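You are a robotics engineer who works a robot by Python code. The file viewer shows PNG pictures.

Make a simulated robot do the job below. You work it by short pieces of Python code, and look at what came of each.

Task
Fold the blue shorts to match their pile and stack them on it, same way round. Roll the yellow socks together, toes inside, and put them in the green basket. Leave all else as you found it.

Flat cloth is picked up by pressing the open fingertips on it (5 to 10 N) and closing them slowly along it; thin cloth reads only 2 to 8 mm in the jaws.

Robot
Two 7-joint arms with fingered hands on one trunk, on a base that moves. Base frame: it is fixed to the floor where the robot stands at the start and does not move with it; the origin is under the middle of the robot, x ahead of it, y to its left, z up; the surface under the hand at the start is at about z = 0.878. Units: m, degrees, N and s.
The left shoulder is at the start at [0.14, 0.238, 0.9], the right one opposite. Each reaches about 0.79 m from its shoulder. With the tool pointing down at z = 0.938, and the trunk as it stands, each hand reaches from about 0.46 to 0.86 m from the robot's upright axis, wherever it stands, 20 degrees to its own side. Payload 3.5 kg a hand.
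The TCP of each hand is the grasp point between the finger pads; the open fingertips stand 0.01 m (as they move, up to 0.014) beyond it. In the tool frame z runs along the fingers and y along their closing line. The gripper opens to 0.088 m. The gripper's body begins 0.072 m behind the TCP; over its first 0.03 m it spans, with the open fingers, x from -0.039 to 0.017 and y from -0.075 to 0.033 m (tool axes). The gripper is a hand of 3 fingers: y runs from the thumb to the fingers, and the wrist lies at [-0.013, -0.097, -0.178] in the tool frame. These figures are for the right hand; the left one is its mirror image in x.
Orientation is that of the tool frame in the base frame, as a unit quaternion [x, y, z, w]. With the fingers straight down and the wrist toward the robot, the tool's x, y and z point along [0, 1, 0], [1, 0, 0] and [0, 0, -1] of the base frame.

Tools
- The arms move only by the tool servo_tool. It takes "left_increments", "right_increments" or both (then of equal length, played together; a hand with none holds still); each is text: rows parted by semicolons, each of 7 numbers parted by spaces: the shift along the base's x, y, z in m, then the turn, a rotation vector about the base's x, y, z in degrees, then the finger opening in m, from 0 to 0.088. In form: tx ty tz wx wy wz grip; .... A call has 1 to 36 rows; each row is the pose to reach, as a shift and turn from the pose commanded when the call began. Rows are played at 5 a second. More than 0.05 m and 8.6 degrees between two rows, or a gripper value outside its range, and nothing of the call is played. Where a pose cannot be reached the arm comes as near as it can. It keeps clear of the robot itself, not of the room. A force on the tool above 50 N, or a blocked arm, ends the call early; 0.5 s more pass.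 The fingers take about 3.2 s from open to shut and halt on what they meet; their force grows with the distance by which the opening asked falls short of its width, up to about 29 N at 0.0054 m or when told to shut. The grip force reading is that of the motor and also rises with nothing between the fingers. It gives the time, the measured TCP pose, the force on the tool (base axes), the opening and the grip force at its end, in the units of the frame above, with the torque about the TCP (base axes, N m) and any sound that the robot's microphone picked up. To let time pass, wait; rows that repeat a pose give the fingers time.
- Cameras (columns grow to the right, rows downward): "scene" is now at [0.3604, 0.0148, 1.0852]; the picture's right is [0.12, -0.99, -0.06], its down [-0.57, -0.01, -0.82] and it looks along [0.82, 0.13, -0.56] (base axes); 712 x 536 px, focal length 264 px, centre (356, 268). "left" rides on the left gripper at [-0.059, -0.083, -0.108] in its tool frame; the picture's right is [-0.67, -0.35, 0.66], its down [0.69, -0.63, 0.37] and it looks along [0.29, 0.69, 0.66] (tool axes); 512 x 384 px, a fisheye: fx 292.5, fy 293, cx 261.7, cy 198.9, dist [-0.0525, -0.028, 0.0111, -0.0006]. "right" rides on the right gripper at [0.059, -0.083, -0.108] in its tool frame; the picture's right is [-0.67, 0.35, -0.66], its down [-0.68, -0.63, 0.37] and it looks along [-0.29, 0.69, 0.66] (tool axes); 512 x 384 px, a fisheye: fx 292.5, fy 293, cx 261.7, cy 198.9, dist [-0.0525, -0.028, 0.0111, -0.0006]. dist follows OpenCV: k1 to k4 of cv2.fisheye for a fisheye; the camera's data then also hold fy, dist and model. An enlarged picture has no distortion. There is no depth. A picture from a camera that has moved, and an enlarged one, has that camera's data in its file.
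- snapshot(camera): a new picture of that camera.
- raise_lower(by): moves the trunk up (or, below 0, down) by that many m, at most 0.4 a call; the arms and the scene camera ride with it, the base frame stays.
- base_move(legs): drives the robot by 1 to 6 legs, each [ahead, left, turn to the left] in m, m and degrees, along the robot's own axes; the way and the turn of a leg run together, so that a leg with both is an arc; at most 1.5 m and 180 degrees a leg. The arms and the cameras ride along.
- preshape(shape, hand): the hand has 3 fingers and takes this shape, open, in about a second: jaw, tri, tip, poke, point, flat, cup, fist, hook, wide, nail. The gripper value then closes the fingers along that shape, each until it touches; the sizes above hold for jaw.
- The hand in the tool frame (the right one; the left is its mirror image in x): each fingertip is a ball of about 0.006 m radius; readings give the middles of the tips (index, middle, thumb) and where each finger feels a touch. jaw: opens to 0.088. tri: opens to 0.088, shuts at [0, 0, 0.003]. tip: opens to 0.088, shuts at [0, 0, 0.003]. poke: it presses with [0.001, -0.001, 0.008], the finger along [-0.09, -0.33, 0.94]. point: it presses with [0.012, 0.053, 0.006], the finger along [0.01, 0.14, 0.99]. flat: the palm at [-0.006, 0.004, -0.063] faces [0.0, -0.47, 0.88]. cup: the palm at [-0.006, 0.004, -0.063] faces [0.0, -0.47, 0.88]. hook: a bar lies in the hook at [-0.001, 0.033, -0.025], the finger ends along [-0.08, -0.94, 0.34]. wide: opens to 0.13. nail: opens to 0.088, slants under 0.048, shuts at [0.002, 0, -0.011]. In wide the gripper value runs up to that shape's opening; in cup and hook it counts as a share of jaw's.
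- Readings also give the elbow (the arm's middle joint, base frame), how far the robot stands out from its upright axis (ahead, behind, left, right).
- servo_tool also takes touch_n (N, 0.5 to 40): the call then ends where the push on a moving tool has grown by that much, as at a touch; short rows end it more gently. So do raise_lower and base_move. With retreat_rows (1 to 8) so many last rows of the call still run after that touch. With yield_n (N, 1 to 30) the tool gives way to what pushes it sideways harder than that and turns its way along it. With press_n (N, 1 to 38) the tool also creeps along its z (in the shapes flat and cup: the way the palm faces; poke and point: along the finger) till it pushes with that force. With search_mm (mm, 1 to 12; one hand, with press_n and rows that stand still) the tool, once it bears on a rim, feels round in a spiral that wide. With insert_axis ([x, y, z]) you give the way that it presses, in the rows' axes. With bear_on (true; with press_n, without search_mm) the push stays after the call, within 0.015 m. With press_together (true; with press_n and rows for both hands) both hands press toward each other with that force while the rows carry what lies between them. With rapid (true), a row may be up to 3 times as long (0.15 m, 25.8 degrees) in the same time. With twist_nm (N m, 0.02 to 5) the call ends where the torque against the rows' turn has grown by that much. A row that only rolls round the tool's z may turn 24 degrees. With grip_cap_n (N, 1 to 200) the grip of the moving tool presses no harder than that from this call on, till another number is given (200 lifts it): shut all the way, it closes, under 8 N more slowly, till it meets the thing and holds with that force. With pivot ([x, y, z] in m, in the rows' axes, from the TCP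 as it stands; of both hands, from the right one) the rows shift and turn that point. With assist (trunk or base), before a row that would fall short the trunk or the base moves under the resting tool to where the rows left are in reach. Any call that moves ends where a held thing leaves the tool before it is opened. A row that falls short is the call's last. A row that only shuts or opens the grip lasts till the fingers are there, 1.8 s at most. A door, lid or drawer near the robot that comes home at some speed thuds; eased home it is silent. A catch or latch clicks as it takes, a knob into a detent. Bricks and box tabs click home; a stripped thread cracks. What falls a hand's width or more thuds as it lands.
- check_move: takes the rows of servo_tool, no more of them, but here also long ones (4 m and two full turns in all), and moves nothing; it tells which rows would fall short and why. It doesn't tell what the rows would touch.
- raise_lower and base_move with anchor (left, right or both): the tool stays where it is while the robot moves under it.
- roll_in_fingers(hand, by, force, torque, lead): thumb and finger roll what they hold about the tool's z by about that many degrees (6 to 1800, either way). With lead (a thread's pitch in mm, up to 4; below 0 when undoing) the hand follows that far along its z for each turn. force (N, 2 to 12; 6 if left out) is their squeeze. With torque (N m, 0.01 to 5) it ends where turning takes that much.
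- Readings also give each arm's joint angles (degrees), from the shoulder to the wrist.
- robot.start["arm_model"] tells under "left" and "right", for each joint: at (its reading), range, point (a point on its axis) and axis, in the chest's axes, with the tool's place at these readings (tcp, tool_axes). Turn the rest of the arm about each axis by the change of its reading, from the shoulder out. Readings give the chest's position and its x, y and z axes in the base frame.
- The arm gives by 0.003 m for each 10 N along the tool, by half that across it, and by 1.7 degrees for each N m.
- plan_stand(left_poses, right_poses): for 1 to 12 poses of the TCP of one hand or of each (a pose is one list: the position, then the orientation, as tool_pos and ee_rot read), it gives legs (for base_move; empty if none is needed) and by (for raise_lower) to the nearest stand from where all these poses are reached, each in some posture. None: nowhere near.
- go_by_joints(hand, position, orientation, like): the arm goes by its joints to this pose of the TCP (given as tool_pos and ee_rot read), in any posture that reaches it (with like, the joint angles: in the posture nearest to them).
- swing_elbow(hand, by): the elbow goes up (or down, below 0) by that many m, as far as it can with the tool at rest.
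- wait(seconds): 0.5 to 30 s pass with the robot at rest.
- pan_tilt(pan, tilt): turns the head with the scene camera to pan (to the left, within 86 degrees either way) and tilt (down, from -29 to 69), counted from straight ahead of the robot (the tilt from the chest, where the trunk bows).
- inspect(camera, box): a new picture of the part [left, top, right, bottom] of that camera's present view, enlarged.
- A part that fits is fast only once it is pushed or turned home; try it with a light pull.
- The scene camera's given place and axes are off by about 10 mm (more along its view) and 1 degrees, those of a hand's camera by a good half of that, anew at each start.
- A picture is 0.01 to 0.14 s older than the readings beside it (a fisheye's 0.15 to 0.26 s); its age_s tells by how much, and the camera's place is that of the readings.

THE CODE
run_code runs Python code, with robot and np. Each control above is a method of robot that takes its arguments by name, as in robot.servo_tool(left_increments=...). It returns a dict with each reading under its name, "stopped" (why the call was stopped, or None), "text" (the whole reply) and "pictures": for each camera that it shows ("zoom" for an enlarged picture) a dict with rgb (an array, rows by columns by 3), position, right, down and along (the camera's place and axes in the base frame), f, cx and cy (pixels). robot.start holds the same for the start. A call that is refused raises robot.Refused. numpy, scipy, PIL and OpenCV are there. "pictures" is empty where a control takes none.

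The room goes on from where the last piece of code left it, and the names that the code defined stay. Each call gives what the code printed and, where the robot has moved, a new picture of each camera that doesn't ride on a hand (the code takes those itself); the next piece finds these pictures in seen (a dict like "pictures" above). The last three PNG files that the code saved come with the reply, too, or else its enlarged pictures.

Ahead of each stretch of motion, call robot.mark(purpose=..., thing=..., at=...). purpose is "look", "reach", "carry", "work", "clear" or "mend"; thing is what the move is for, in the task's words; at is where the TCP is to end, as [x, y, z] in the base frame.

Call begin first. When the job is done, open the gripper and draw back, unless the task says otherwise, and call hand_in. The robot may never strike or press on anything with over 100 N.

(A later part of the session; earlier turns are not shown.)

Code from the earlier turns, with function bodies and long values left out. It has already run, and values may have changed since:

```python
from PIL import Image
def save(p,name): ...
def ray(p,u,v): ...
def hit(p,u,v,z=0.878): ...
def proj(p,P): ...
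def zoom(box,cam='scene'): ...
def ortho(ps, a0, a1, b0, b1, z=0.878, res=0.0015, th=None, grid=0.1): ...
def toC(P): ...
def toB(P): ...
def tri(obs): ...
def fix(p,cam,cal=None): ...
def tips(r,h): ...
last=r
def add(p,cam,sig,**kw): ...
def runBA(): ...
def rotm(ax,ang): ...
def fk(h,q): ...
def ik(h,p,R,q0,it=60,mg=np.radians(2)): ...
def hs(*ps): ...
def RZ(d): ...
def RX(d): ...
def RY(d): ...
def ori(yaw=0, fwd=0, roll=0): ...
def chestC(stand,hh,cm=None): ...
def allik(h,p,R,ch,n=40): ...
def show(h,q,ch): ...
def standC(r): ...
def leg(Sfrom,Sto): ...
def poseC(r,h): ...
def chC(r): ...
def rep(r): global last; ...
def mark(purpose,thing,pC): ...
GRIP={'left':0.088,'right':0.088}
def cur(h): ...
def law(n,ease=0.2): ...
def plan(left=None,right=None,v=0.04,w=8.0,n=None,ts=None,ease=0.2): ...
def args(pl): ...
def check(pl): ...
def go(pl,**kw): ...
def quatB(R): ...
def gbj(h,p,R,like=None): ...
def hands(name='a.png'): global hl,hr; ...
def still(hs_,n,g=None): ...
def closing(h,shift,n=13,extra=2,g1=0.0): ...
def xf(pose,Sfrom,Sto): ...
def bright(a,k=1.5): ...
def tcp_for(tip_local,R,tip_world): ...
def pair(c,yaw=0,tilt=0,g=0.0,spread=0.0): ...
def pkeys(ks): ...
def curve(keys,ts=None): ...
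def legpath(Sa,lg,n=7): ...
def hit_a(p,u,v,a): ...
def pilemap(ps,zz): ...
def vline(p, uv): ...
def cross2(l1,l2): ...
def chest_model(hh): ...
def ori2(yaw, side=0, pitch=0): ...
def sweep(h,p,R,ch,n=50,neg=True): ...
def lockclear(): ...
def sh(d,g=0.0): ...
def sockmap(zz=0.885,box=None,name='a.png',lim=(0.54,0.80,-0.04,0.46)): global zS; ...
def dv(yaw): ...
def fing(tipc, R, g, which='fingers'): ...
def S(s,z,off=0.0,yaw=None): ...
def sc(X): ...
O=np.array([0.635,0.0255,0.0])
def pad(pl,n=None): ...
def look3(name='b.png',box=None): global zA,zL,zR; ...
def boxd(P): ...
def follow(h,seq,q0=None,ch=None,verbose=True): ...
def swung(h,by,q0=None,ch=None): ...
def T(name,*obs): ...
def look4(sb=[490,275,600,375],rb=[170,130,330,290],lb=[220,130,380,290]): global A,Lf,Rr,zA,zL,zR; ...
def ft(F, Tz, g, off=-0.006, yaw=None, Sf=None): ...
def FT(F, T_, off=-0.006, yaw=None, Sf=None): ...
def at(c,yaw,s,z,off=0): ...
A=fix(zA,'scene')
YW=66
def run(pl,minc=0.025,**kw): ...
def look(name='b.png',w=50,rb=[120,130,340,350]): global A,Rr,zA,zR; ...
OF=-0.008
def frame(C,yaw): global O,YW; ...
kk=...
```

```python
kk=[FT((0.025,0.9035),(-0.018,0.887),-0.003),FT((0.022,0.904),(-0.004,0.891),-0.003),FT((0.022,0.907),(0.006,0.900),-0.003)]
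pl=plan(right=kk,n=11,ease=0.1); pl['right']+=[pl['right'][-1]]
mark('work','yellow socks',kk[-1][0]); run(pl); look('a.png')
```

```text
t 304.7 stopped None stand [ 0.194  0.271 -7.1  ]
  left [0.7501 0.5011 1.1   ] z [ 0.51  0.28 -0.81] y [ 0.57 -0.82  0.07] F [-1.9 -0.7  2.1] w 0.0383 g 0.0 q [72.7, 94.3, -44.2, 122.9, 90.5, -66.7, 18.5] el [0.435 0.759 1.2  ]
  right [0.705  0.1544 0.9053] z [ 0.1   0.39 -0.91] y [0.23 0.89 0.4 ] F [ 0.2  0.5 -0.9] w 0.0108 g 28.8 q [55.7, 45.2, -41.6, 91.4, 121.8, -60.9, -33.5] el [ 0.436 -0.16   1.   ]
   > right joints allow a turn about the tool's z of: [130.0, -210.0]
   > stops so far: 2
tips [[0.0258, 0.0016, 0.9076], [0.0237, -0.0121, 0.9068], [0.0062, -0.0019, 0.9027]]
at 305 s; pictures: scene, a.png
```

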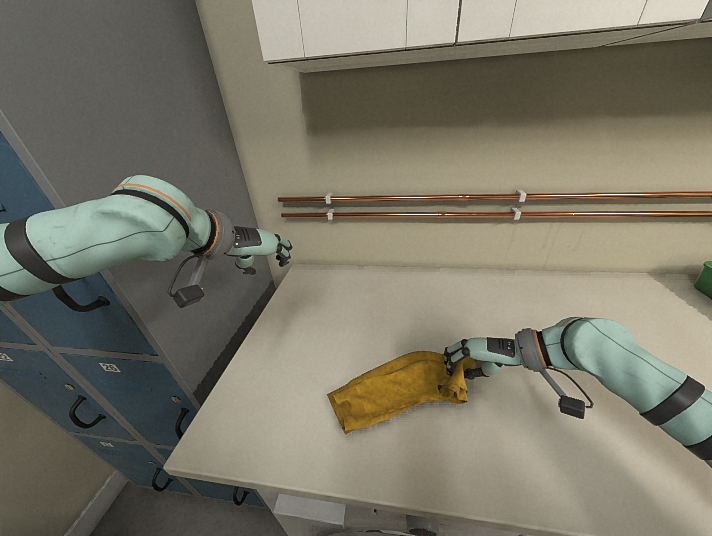

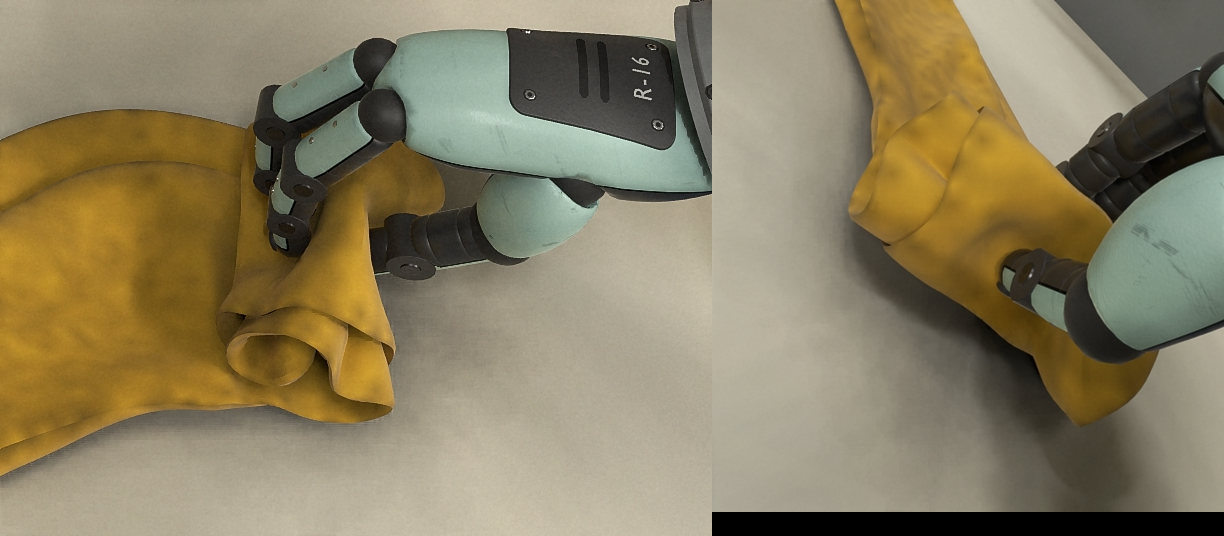

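```python
g=GRIP['right']
kk=[(np.array([0.706,0.160,0.920]),ori2(83,0,-5),g),(np.array([0.704,0.176,0.923]),ori2(92,0,-36),g),(np.array([0.701,0.193,0.912]),ori2(99,0,-61),g)]
mark('work','yellow socks',kk[-1][0]); run(plan(right=kk,w=7.5)); frame((0.702,0.19),99); FOC=S(0.0,0.9); look()
print([sc(toC(t)) for t in tips(last,'right')])
```

```text
t 307.9 stopped None stand [ 0.194  0.271 -7.1  ]
  left [0.7501 0.5017 1.0998] z [ 0.51  0.28 -0.81] y [ 0.57 -0.82  0.07] F [-1.6 -1.1  2.4] w 0.0383 g 0.0 q [72.7, 94.3, -44.2, 122.9, 90.5, -66.8, 18.5] el [0.435 0.759 1.2  ]
  right [0.7018 0.1944 0.9118] z [ 0.13 -0.87 -0.48] y [-0.08  0.48 -0.88] F [-1.7 -0.7  1.1] w 0.0043 g 0.6 q [102.8, 11.2, -88.8, 61.6, 125.3, -118.9, 4.7] el [0.543 0.07  1.144]
   > right joints allow a turn about the tool's z of: [90.0, -30.0]
   > stops so far: 2
tips [[0.0489, 0.0148, 0.9017], [0.055, 0.002, 0.9017], [0.0418, 0.0064, 0.9211]]
[array([0.0049, 0.0048, 0.9017]), array([ 0.0055, -0.0094,  0.9017]), array([-0.0049, -0.0001,  0.9211])]
at 308 s; pictures: scene, b.png
```

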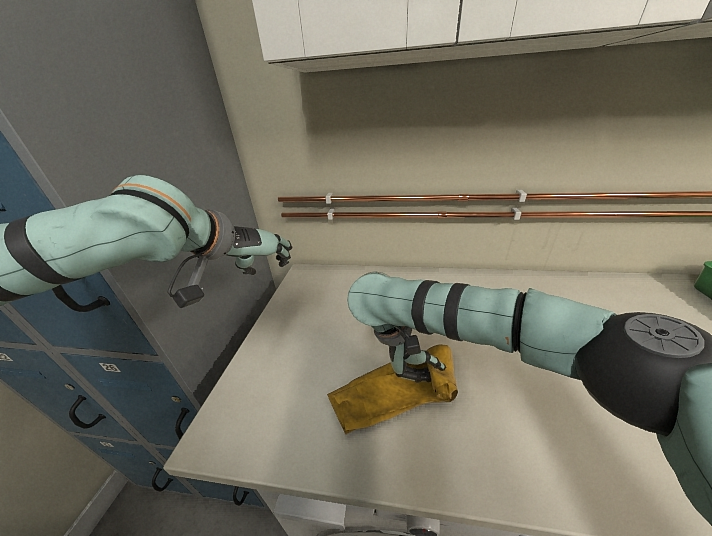

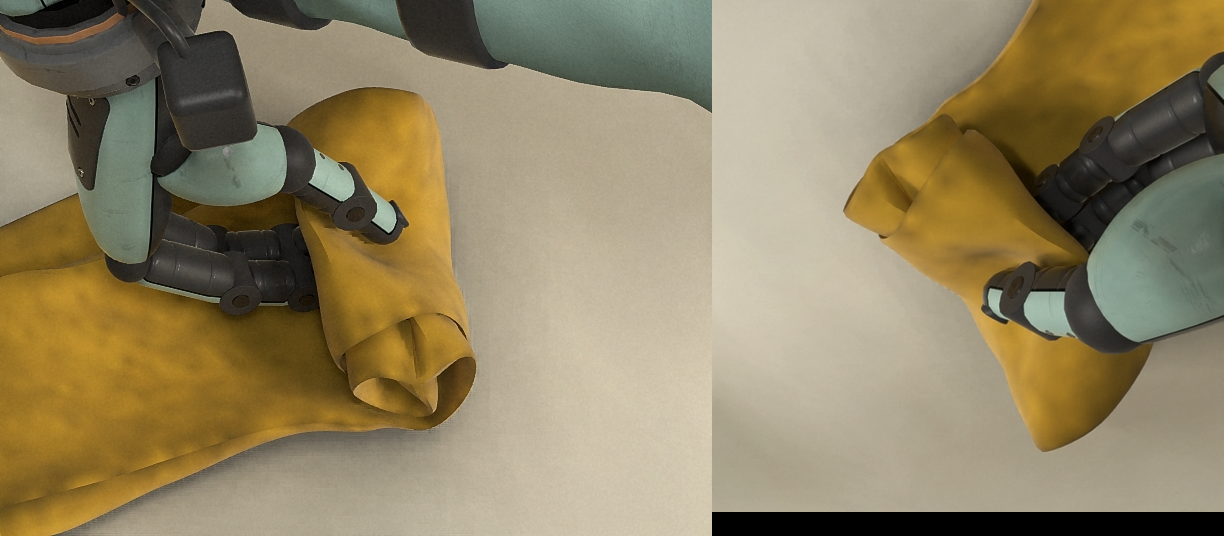

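```python
frame((0.702,0.19),101)
kk=[FT((0.019,0.8925),(0.000,0.920),0),FT((0.047,0.894),(0.010,0.915),0),FT((0.061,0.908),(0.018,0.909),0),FT((0.059,0.921),(0.018,0.907),0)]
mark('work','yellow socks',kk[-1][0]); run(plan(right=kk,w=8,ease=0.1)); FOC=S(0.015,0.9); look()
```

```text
t 311.7 stopped None stand [ 0.194  0.271 -7.1  ]
  left [0.7501 0.5013 1.0999] z [ 0.51  0.28 -0.81] y [ 0.57 -0.82  0.07] F [-1.7 -1.1  2.4] w 0.0383 g 0.1 q [72.7, 94.3, -44.2, 122.9, 90.5, -66.7, 18.5] el [0.435 0.759 1.2  ]
  right [0.6943 0.226  0.916 ] z [-0.06  0.32 -0.95] y [-0.18  0.93  0.33] F [-0.2  0.1 -0.3] w 0.0316 g 0.0 q [68.6, 30.6, -45.7, 74.3, 135.9, -85.9, -40.2] el [ 0.498 -0.081  1.019]
   > right joints allow a turn about the tool's z of: [200.0, -60.0]
   > stops so far: 2
tips [[0.0576, 0.0059, 0.9203], [0.0582, -0.0083, 0.9202], [0.017, 0.0005, 0.9071]]
at 312 s; pictures: scene, b.png
```

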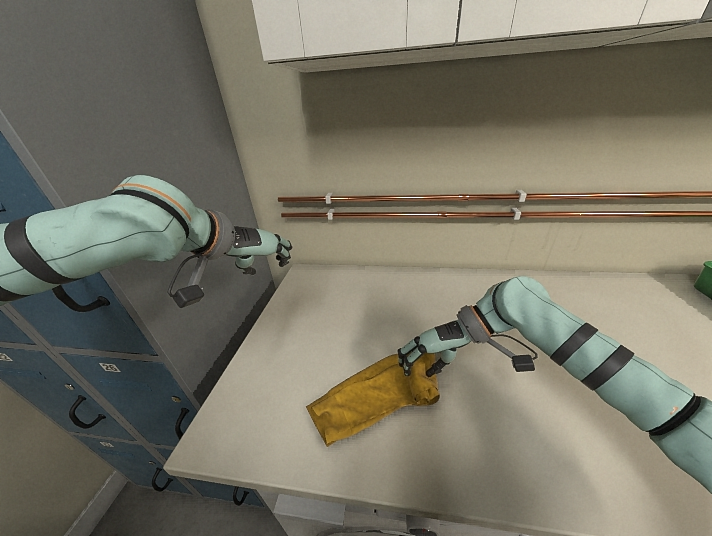

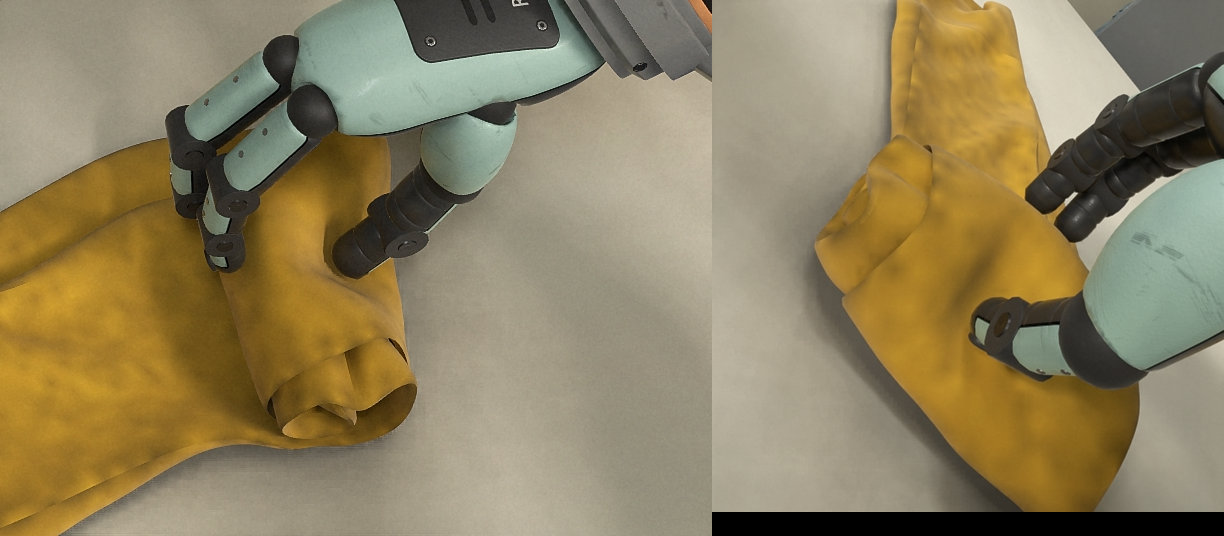

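```python
def rollmap(zz=0.884,lim=(0.54,0.80,0.12,0.46)):
    zS=zoom([290,320,490,470]); Image.fromarray(ortho([fix(zS,'scene')],*lim,z=zz,res=0.0005,grid=0.02)).save('a.png')
rollmap()
for nm,uv,z in (('front mid',(232,300),0.895),('front near',(268,405),0.893),('rear mid',(396,270),0.893),('rear far',(388,150),0.893),('rear near',(416,390),0.893),('near end',(330,440),0.885)):
    X=toC(hit(A,*uv,z=z)); print(nm,sc(X),X.round(3))
```

```text
front mid [0.0551 0.0039 0.895 ] [0.688 0.243 0.895]
front near [0.0518 0.0377 0.893 ] [0.655 0.234 0.893]
rear mid [ 0.0006 -0.0029  0.893 ] [0.705 0.191 0.893]
rear far [-0.011  -0.0488  0.893 ] [0.752 0.189 0.893]
rear near [0.0072 0.0371 0.893 ] [0.664 0.19  0.893]
near end [0.0346 0.0453 0.885 ] [0.651 0.215 0.885]
at 312 s; pictures: a.png
```

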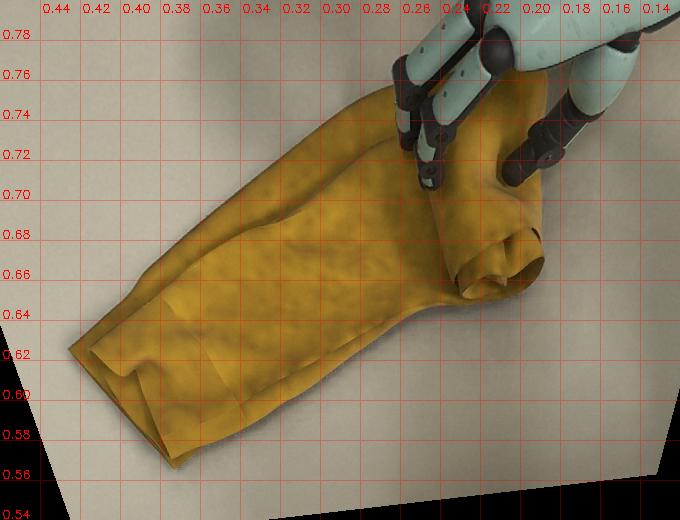

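```python
frame((0.702,0.19),99); of=-0.004
kk=[FT((0.038,0.920),(0.015,0.908),of),FT((0.033,0.909),(0.002,0.908),of),FT((0.033,0.906),(-0.014,0.898),of),FT((0.033,0.9055),(-0.012,0.8875),of)]
mark('work','yellow socks',kk[-1][0]); run(plan(right=kk,w=7,ease=0.1)); FOC=S(0.025,0.9); look('a.png')
```

```text
t 315.0 stopped None stand [ 0.194  0.271 -7.1  ]
  left [0.7498 0.5013 1.1   ] z [ 0.51  0.28 -0.81] y [ 0.57 -0.82  0.07] F [-1.4 -1.4  2.4] w 0.0383 g 0.1 q [72.7, 94.3, -44.2, 122.9, 90.5, -66.7, 18.5] el [0.435 0.759 1.2  ]
  right [0.7047 0.2002 0.8988] z [-0.06  0.36 -0.93] y [-0.15  0.92  0.37] F [-0.2  0.2  3.3] w 0.0359 g 0.0 q [66.0, 31.9, -44.5, 70.7, 138.7, -86.4, -45.5] el [ 0.489 -0.09   1.01 ]
   > right joints allow a turn about the tool's z of: [160.0, -70.0]
   > stops so far: 2
tips [[0.0328, 0.0012, 0.9047], [0.033, -0.0126, 0.9046], [-0.0116, -0.0042, 0.8878]]
at 316 s; pictures: scene, a.png
```

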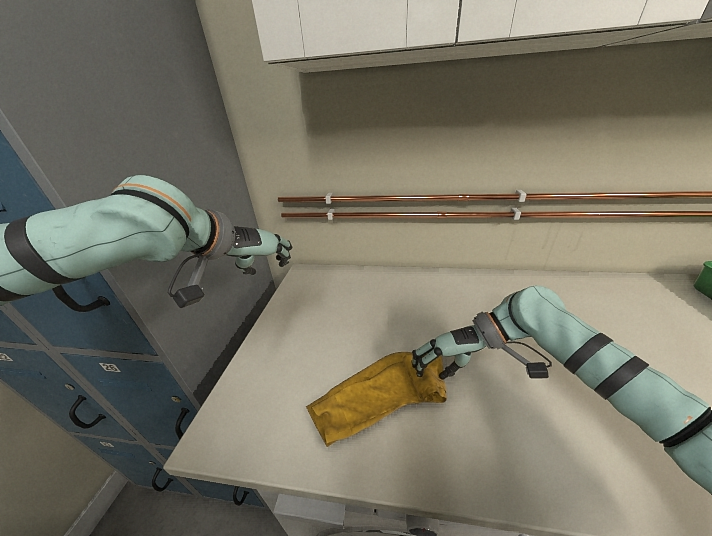

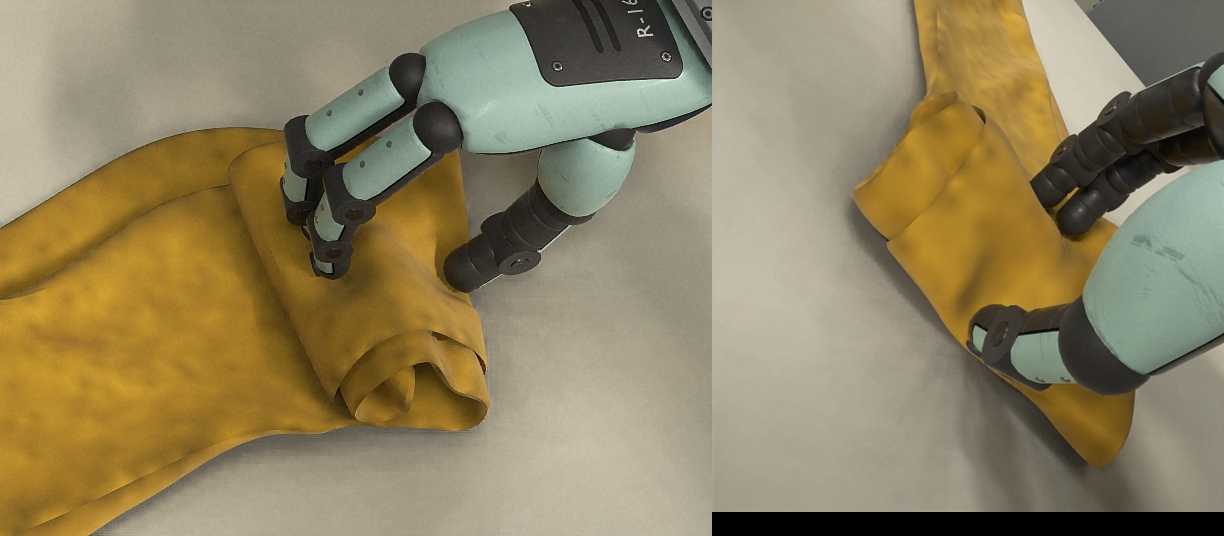

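```python
kk=[FT((0.033,0.9055),(-0.017,0.897),of),FT((0.033,0.9055),(-0.031,0.893),of),FT((0.033,0.9055),(-0.028,0.8865),of)]
mark('work','yellow socks',kk[-1][0]); run(plan(right=kk,n=7,ease=0.1)); look('a.png')
for nm,uv,z in ():
    pass
```

```text
t 317.7 stopped None stand [ 0.194  0.271 -7.1  ]
  left [0.7499 0.5012 1.1001] z [ 0.51  0.28 -0.81] y [ 0.57 -0.82  0.07] F [-1.6 -1.2  2.5] w 0.0383 g 0.0 q [72.7, 94.3, -44.2, 122.9, 90.5, -66.7, 18.5] el [0.435 0.759 1.2  ]
  right [0.7052 0.1926 0.8981] z [-0.05  0.29 -0.95] y [-0.15  0.94  0.3 ] F [-0.2  0.5  1.6] w 0.0527 g 0.1 q [67.5, 33.1, -46.1, 71.9, 136.6, -87.0, -42.8] el [ 0.491 -0.094  1.019]
   > right_touch: [-, -, [0.0029, -0.0368, 0.0098]]
   > right joints allow a turn about the tool's z of: [160.0, -70.0]
   > stops so far: 2
tips [[0.0336, 0.0013, 0.9045], [0.0328, -0.0121, 0.9044], [-0.0286, -0.0032, 0.8847]]
at 318 s; pictures: scene, a.png
```

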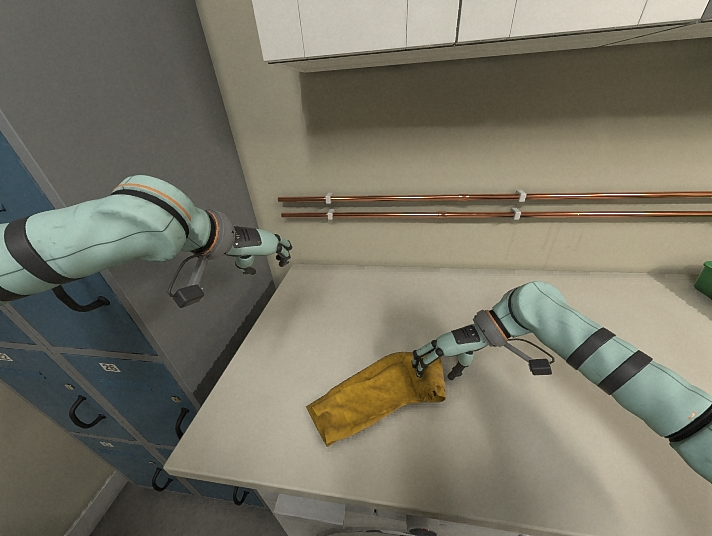

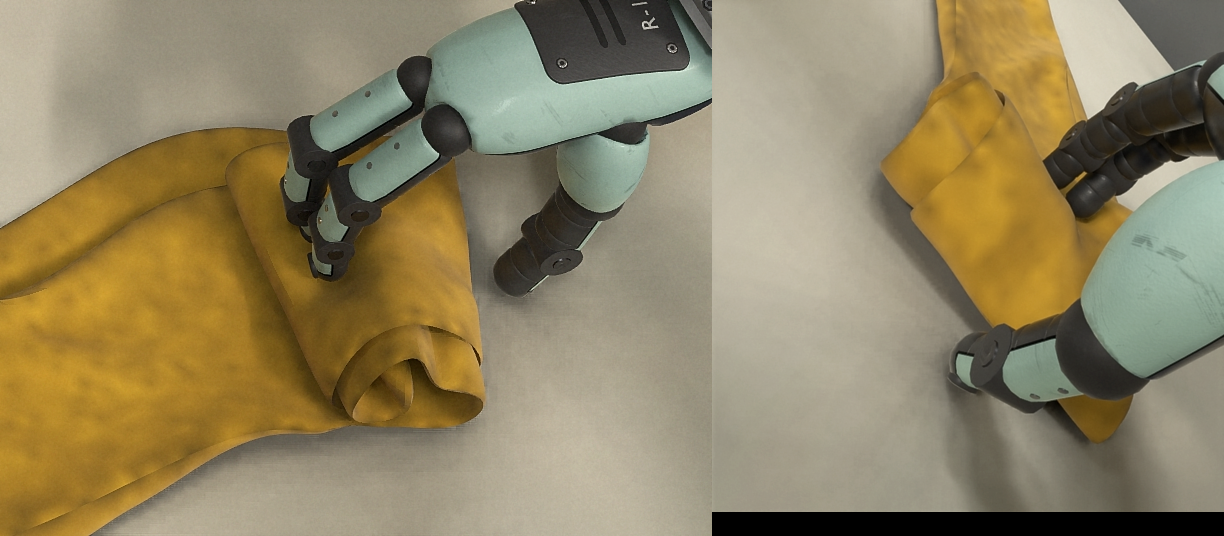

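```python
kk=[FT((0.032,0.9055),(-0.010,0.8872),of),FT((0.030,0.9055),(0.003,0.891),of),FT((0.031,0.908),(0.014,0.901),of)]
pl=plan(right=kk,n=11,ease=0.1); pl['right']+=[pl['right'][-1]]
mark('work','yellow socks',kk[-1][0]); run(pl); look('a.png')
if last['right_gripper_force']>8 and last['right_width']>0.005:
    g=GRIP['right']
    kk=[(np.array([0.692,0.204,0.921]),ori2(103,0,-5),g),(np.array([0.680,0.200,0.925]),ori2(107,0,-36),g),(np.array([0.672,0.204,0.915]),ori2(110,0,-61),g)]
    mark('work','yellow socks',kk[-1][0]); run(plan(right=kk,w=7.5)); frame((0.673,0.20),110); FOC=S(0.0,0.9); look()
    print([sc(toC(t)) for t in tips(last,'right')])
```

```text
t 320.6 stopped None stand [ 0.194  0.271 -7.1  ]
  left [0.7501 0.5012 1.0999] z [ 0.51  0.28 -0.81] y [ 0.57 -0.82  0.07] F [-1.6 -1.5  2.7] w 0.0383 g 0.1 q [72.7, 94.3, -44.2, 122.9, 90.5, -66.7, 18.5] el [0.435 0.759 1.2  ]
  right [0.7026 0.2126 0.9053] z [-0.06  0.38 -0.92] y [-0.14  0.91  0.38] F [-0.7 -0.4 -0.2] w 0.0103 g 25.8 q [66.2, 30.9, -44.0, 71.5, 138.1, -85.5, -44.4] el [ 0.491 -0.085  1.009]
   > right joints allow a turn about the tool's z of: [160.0, -70.0]
   > stops so far: 2
tips [[0.0331, 0.0001, 0.9079], [0.0321, -0.0144, 0.9073], [0.0175, -0.0028, 0.9022]]
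t 323.9 stopped None stand [ 0.194  0.271 -7.1  ]
  left [0.7501 0.5016 1.0998] z [ 0.51  0.28 -0.81] y [ 0.57 -0.82  0.07] F [-1.7 -1.5  2.7] w 0.0383 g 0.1 q [72.7, 94.3, -44.2, 122.9, 90.5, -66.8, 18.5] el [0.435 0.759 1.2  ]
  right [0.6724 0.204  0.9157] z [ 0.31 -0.82 -0.48] y [-0.17  0.45 -0.88] F [-2.5 -0.2  1. ] w 0.0062 g 4.1 q [103.8, 15.3, -88.9, 77.7, 122.1, -117.1, 5.0] el [0.544 0.051 1.156]
   > right joints allow a turn about the tool's z of: [100.0, -50.0]
   > stops so far: 2
tips [[0.0201, 0.0322, 0.905], [0.0227, 0.0189, 0.9055], [0.0109, 0.0265, 0.9218]]
[array([0.0065, 0.004 , 0.905 ]), array([ 0.0065, -0.0096,  0.9055]), array([-0.0036,  0.0001,  0.9218])]
at 324 s; pictures: scene, a.png, b.png
```

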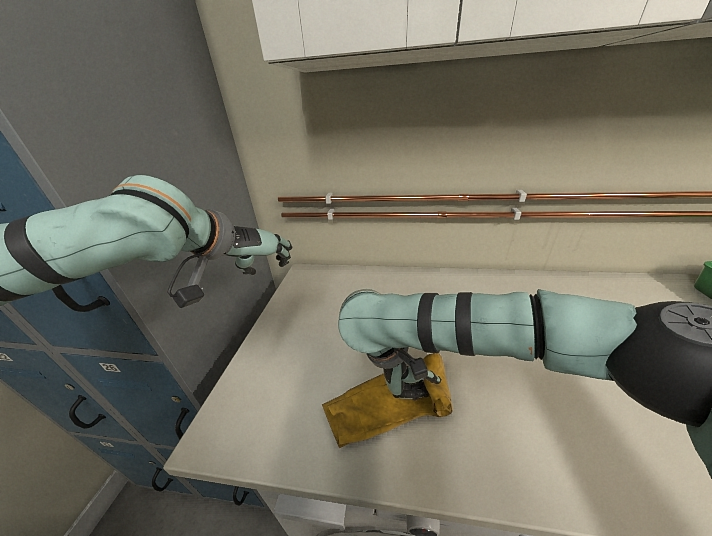

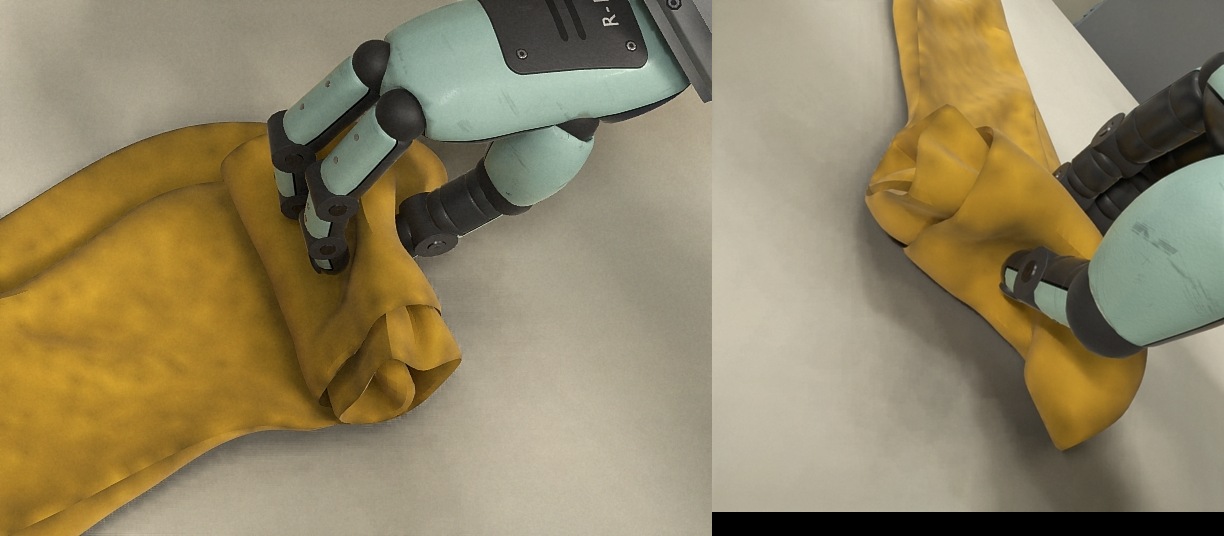

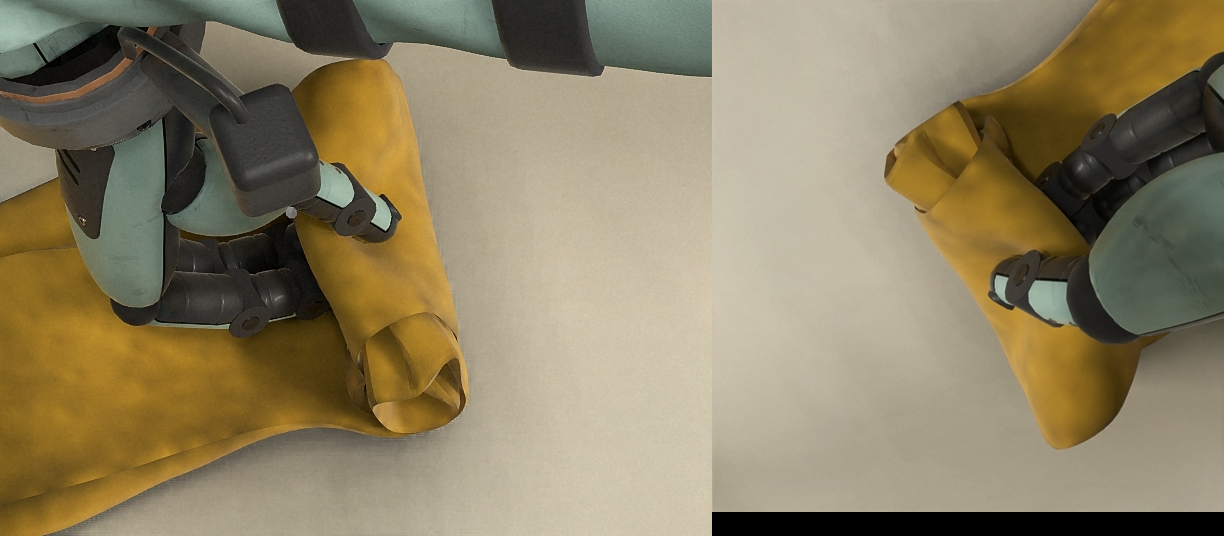

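```python
frame((0.673,0.20),113); g=GRIP['right']
kk=[(S(0.017,0.914),ori2(113,0,-63),g),(S(0.030,0.909),ori2(114,0,-63),g)]
mark('work','yellow socks',kk[-1][0]); run(plan(right=kk,n=5,ease=0.1)); FOC=S(0.025,0.9); look('a.png')
```

```text
t 326.0 stopped None stand [ 0.194  0.271 -7.1  ]
  left [0.7501 0.5017 1.0998] z [ 0.51  0.28 -0.81] y [ 0.57 -0.82  0.07] F [-1.7 -1.5  2.7] w 0.0383 g 0.0 q [72.7, 94.3, -44.2, 122.9, 90.5, -66.8, 18.5] el [0.435 0.759 1.2  ]
  right [0.6615 0.2279 0.9092] z [ 0.35 -0.82 -0.46] y [-0.19  0.42 -0.89] F [-2.3 -0.6  1.5] w 0.0049 g 1.0 q [104.4, 10.9, -89.7, 76.4, 122.1, -117.6, 5.4] el [0.542 0.074 1.152]
   > right joints allow a turn about the tool's z of: [90.0, -40.0]
   > stops so far: 2
tips [[0.0318, 0.0042, 0.8978], [0.0325, -0.009, 0.8988], [0.023, 0.0001, 0.9165]]
at 326 s; pictures: scene, a.png
```

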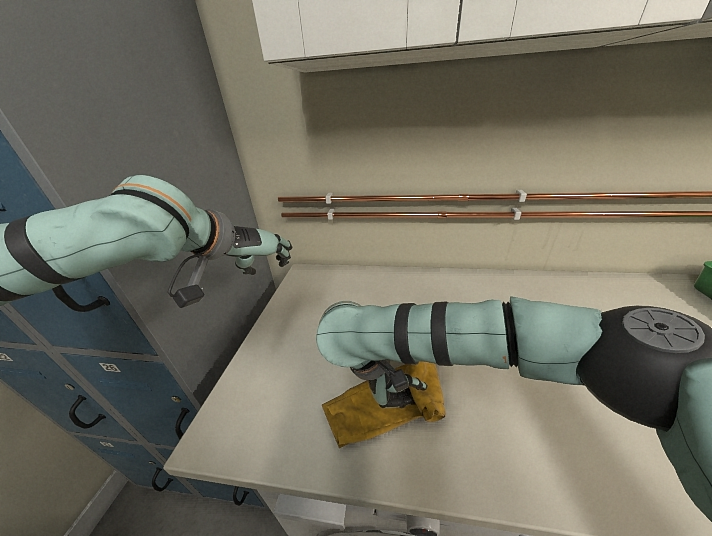

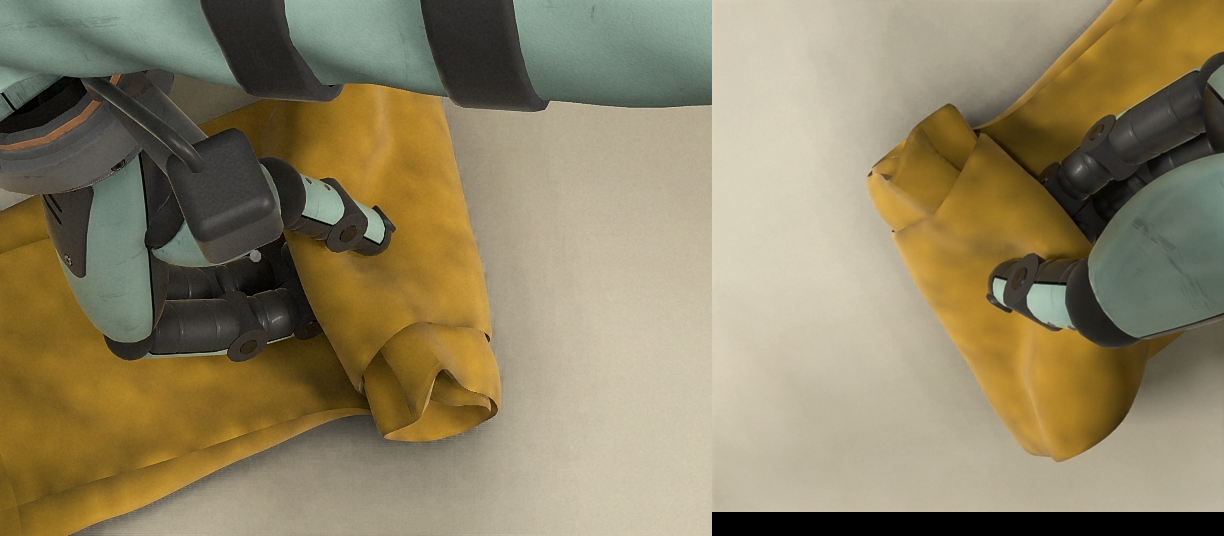

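```python
frame((0.673,0.20),114); of=0.0
kk=[FT((0.049,0.8968),(0.026,0.918),of),FT((0.073,0.898),(0.032,0.914),of),FT((0.079,0.912),(0.036,0.910),of),FT((0.076,0.921),(0.036,0.909),of)]
mark('work','yellow socks',kk[-1][0]); run(plan(right=kk,w=8,ease=0.1)); FOC=S(0.035,0.9); look()
rollmap(lim=(0.52,0.78,0.12,0.46))
```

```text
t 328.7 stopped None stand [ 0.194  0.271 -7.1  ]
  left [0.7501 0.5012 1.0999] z [ 0.51  0.28 -0.81] y [ 0.57 -0.82  0.07] F [-1.6 -1.4  2.5] w 0.0383 g 0.0 q [72.7, 94.3, -44.2, 122.9, 90.5, -66.7, 18.5] el [0.435 0.759 1.2  ]
  right [0.6504 0.2505 0.9168] z [-0.11  0.27 -0.96] y [-0.39  0.87  0.29] F [-0.8  1.   0.2] w 0.0289 g 0.0 q [70.4, 28.2, -48.8, 77.8, 140.2, -93.0, -40.6] el [ 0.505 -0.066  1.022]
   > right joints allow a turn about the tool's z of: [160.0, -50.0]
   > stops so far: 2
tips [[0.0768, 0.0054, 0.9188], [0.076, -0.009, 0.92], [0.0348, 0.0007, 0.9064]]
at 329 s; pictures: scene, b.png, a.png
```

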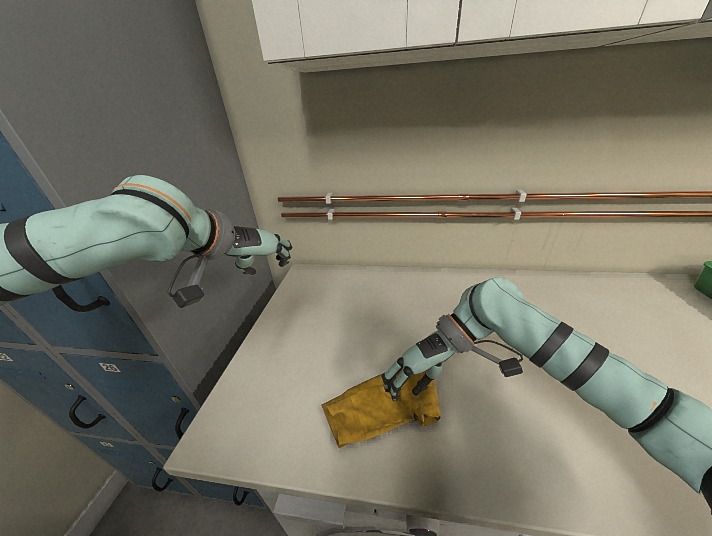

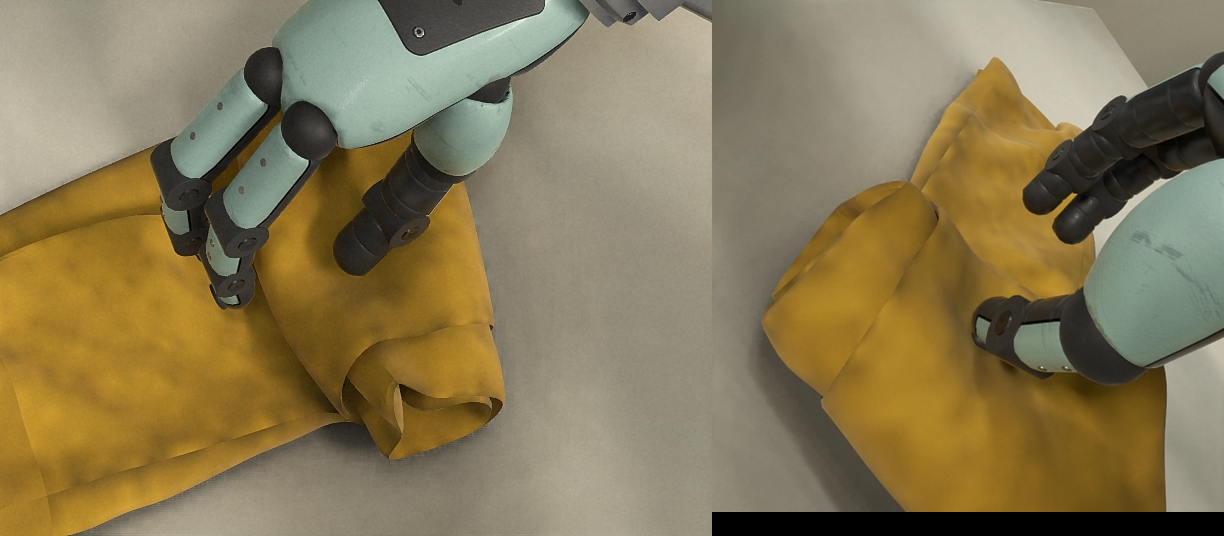

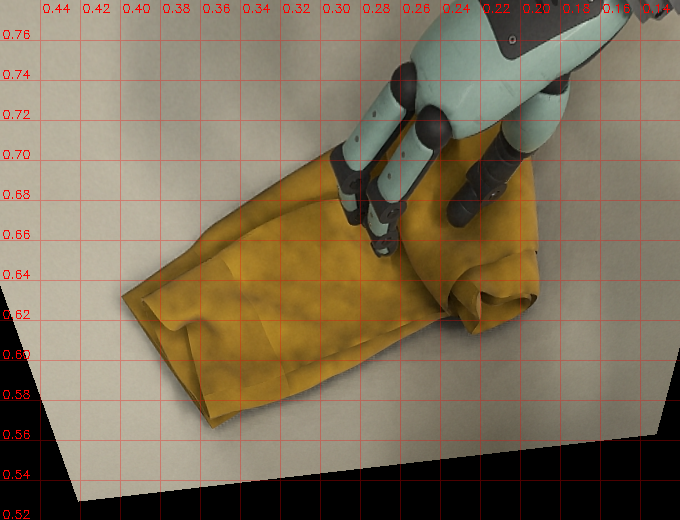

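```python
frame((0.675,0.20),110); of=-0.001
print([sc(toC(t)) for t in tips(last,'right')])
kk=[FT((0.056,0.917),(0.034,0.909),0.003),FT((0.053,0.905),(0.026,0.919),0.003),FT((0.053,0.904),(-0.002,0.921),0.002),FT((0.053,0.904),(-0.024,0.906),0.001),FT((0.052,0.907),(-0.023,0.888),0.0),
    FT((0.043,0.920),(-0.021,0.888),of),FT((0.031,0.917),(-0.020,0.888),of),FT((0.030,0.906),(-0.018,0.8875),of)]
pl=plan(right=kk,w=8,ease=0.1); print(len(pl['right']))
mark('work','yellow socks',kk[-1][0]); run(pl); FOC=S(0.025,0.9); look()
```

```text
[array([0.0769, 0.0126, 0.9188]), array([ 0.0771, -0.0018,  0.92  ]), array([0.0353, 0.005 , 0.9064])]
27
t 334.6 stopped None stand [ 0.194  0.271 -7.1  ]
  left [0.7501 0.5011 1.0998] z [ 0.51  0.28 -0.81] y [ 0.57 -0.82  0.07] F [-1.3 -1.2  1.7] w 0.0383 g 0.0 q [72.7, 94.3, -44.2, 122.9, 90.5, -66.7, 18.5] el [0.435 0.759 1.2  ]
  right [0.674  0.2049 0.8986] z [-0.13  0.34 -0.93] y [-0.32  0.88  0.36] F [0.4 0.  4. ] w 0.0213 g 3.3 q [66.9, 31.1, -46.1, 71.5, 144.9, -95.6, -46.5] el [ 0.492 -0.085  1.012]
   > right joints allow a turn about the tool's z of: [210.0, -40.0]
   > stops so far: 2
tips [[0.0197, 0.0045, 0.9014], [0.0234, -0.0109, 0.9034], [-0.0036, 0.0004, 0.8946]]
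at 335 s; pictures: scene, b.png
```

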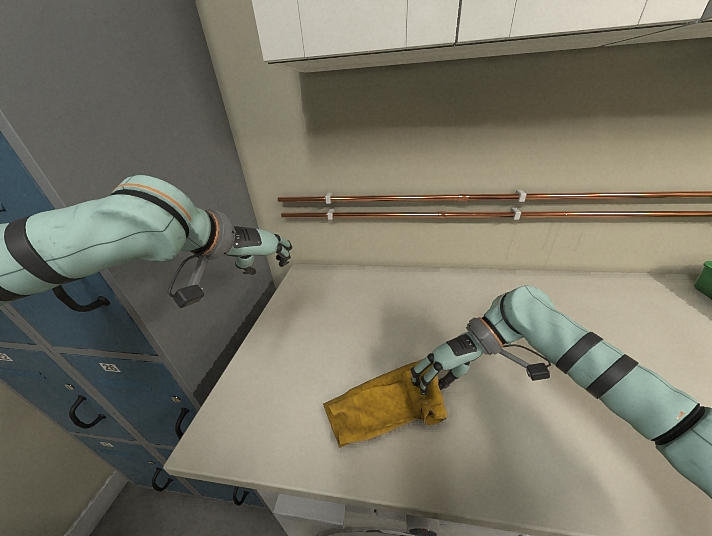

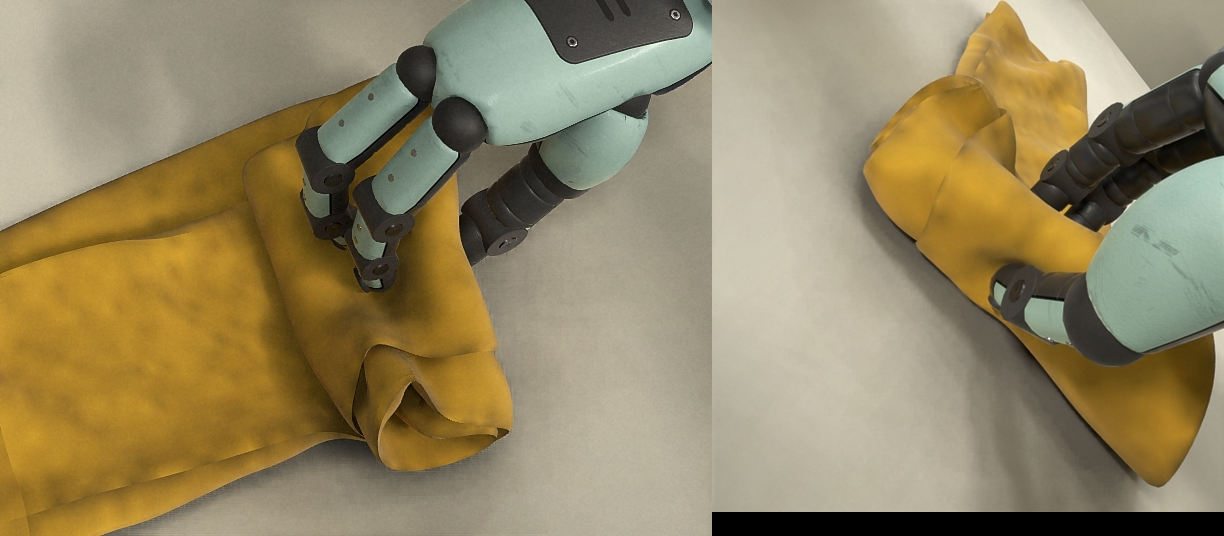

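```python
kk=[FT((0.024,0.906),(0.009,0.900),of)]
pl=plan(right=kk,n=5,ease=0.1); pl['right']+=[pl['right'][-1]]*2
mark('work','yellow socks',kk[-1][0]); run(pl); look('a.png')
if last['right_gripper_force']>8 and last['right_width']>0.005:
    g=GRIP['right']; p0=cur('right')[0]; d=dv(117)
    P=lambda s,z: np.array([p0[0],p0[1],z])+d*s
    kk=[(P(0.012,0.922),ori2(113,0,0),g),(P(0.035,0.931),ori2(116,0,-25),g),(P(0.059,0.925),ori2(119,0,-48),g),(P(0.076,0.912),ori2(121,0,-62),g)]
    mark('work','yellow socks',kk[-1][0]); run(plan(right=kk,w=7.5)); frame(kk[-1][0][:2],120); FOC=S(0.0,0.9); look()
    print([sc(toC(t)) for t in tips(last,'right')])
```

```text
t 337.0 stopped None stand [ 0.194  0.271 -7.1  ]
  left [0.75   0.5012 1.0999] z [ 0.51  0.28 -0.81] y [ 0.57 -0.82  0.07] F [-1.4 -1.2  1.8] w 0.0383 g 0.1 q [72.7, 94.3, -44.2, 122.9, 90.5, -66.8, 18.5] el [0.435 0.759 1.2  ]
  right [0.6704 0.2154 0.9043] z [-0.12  0.35 -0.93] y [-0.32  0.87  0.37] F [-0.8 -1.4  1. ] w 0.013 g 29.2 q [66.9, 30.7, -45.9, 73.4, 143.8, -94.0, -45.7] el [ 0.493 -0.083  1.011]
   > right joints allow a turn about the tool's z of: [210.0, -40.0]
   > stops so far: 2
tips [[0.0277, 0.0026, 0.906], [0.0304, -0.0094, 0.9059], [0.0098, -0.0016, 0.9001]]
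t 341.1 stopped None stand [ 0.194  0.271 -7.1  ]
  left [0.7501 0.5019 1.0998] z [ 0.51  0.28 -0.81] y [ 0.57 -0.82  0.07] F [-1.1 -1.1  2. ] w 0.0383 g 0.0 q [72.6, 94.2, -44.2, 122.9, 90.4, -66.7, 18.5] el [0.435 0.759 1.201]
  right [0.6358 0.2837 0.9129] z [ 0.45 -0.76 -0.47] y [-0.24  0.4  -0.88] F [-2.7 -1.1  0.6] w 0.0046 g 8.4 q [108.3, 3.9, -90.1, 75.7, 122.2, -114.5, 3.3] el [0.533 0.114 1.161]
   > right joints allow a turn about the tool's z of: [70.0, -20.0]
   > stops so far: 2
tips [[0.0919, 0.0136, 0.9035], [0.0958, -0.0008, 0.9027], [0.0845, 0.0071, 0.9214]]
[array([0.0014, 0.0051, 0.9035]), array([ 0.0027, -0.0097,  0.9027]), array([-0.007 ,  0.    ,  0.9214])]
at 341 s; pictures: scene, a.png, b.png
```

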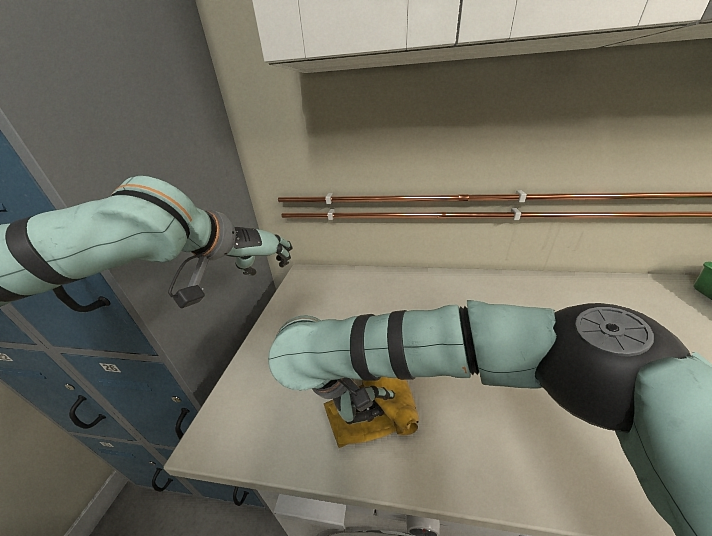

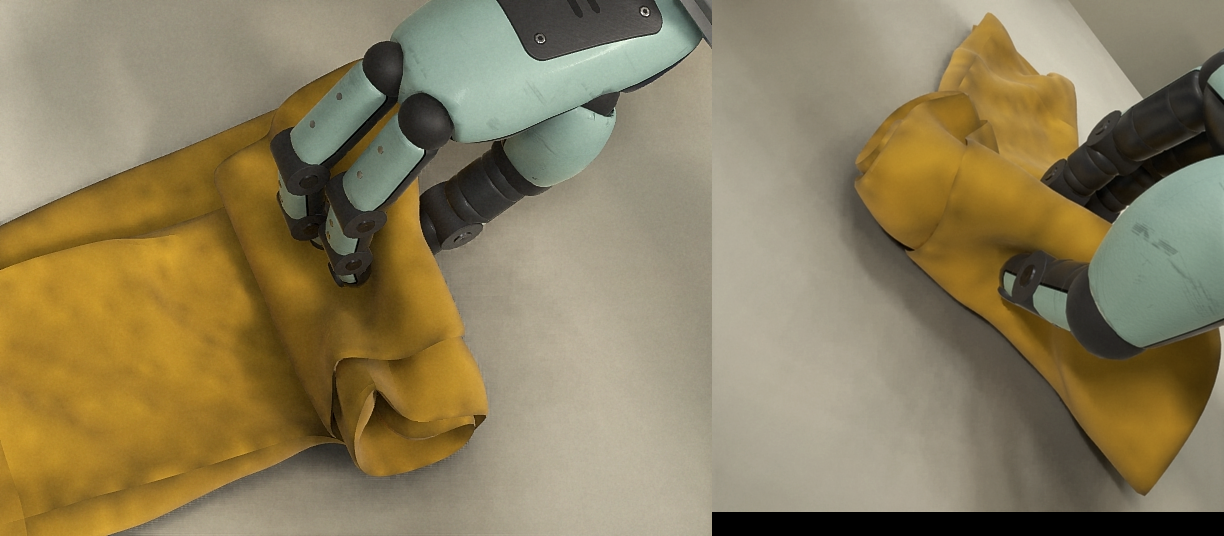

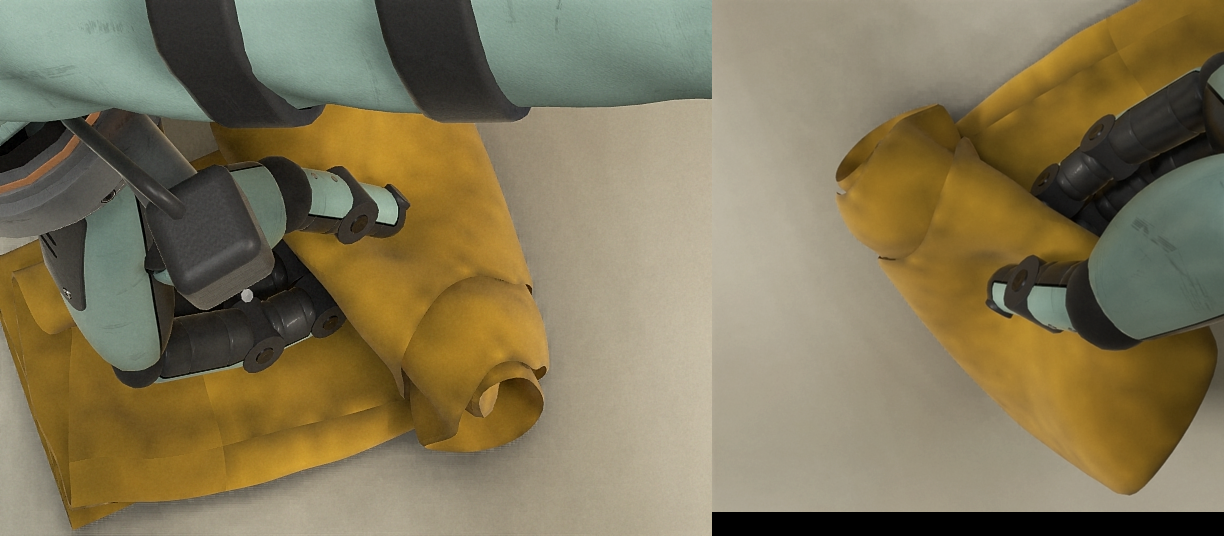

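```python
g=GRIP['right']; of=0.0
kk=[(S(0.013,0.909),ori2(121,0,-63),g),FT((0.033,0.8968),(0.009,0.919),of),FT((0.057,0.898),(0.016,0.916),of),FT((0.063,0.912),(0.020,0.912),of),FT((0.063,0.922),(0.020,0.911),of)]
mark('work','yellow socks',kk[-1][0]); run(plan(right=kk,w=8,ease=0.1)); FOC=S(0.02,0.9); look()
rollmap(lim=(0.52,0.78,0.16,0.46))
```

```text
t 344.3 stopped None stand [ 0.194  0.271 -7.1  ]
  left [0.75   0.5014 1.0999] z [ 0.51  0.28 -0.81] y [ 0.57 -0.82  0.07] F [-1.8 -0.4  2. ] w 0.0383 g 0.1 q [72.6, 94.3, -44.2, 122.9, 90.4, -66.7, 18.5] el [0.435 0.759 1.201]
  right [0.6154 0.3182 0.9182] z [-0.13  0.22 -0.97] y [-0.49  0.83  0.26] F [0.2 0.3 0.1] w 0.0308 g 0.0 q [74.2, 19.9, -52.9, 78.1, 136.5, -91.4, -37.7] el [ 0.518 -0.019  1.026]
   > right joints allow a turn about the tool's z of: [180.0, -50.0]
   > stops so far: 2
tips [[0.0627, 0.0042, 0.921], [0.0633, -0.0083, 0.9205], [0.0187, -0.0004, 0.9097]]
at 345 s; pictures: scene, b.png, a.png
```

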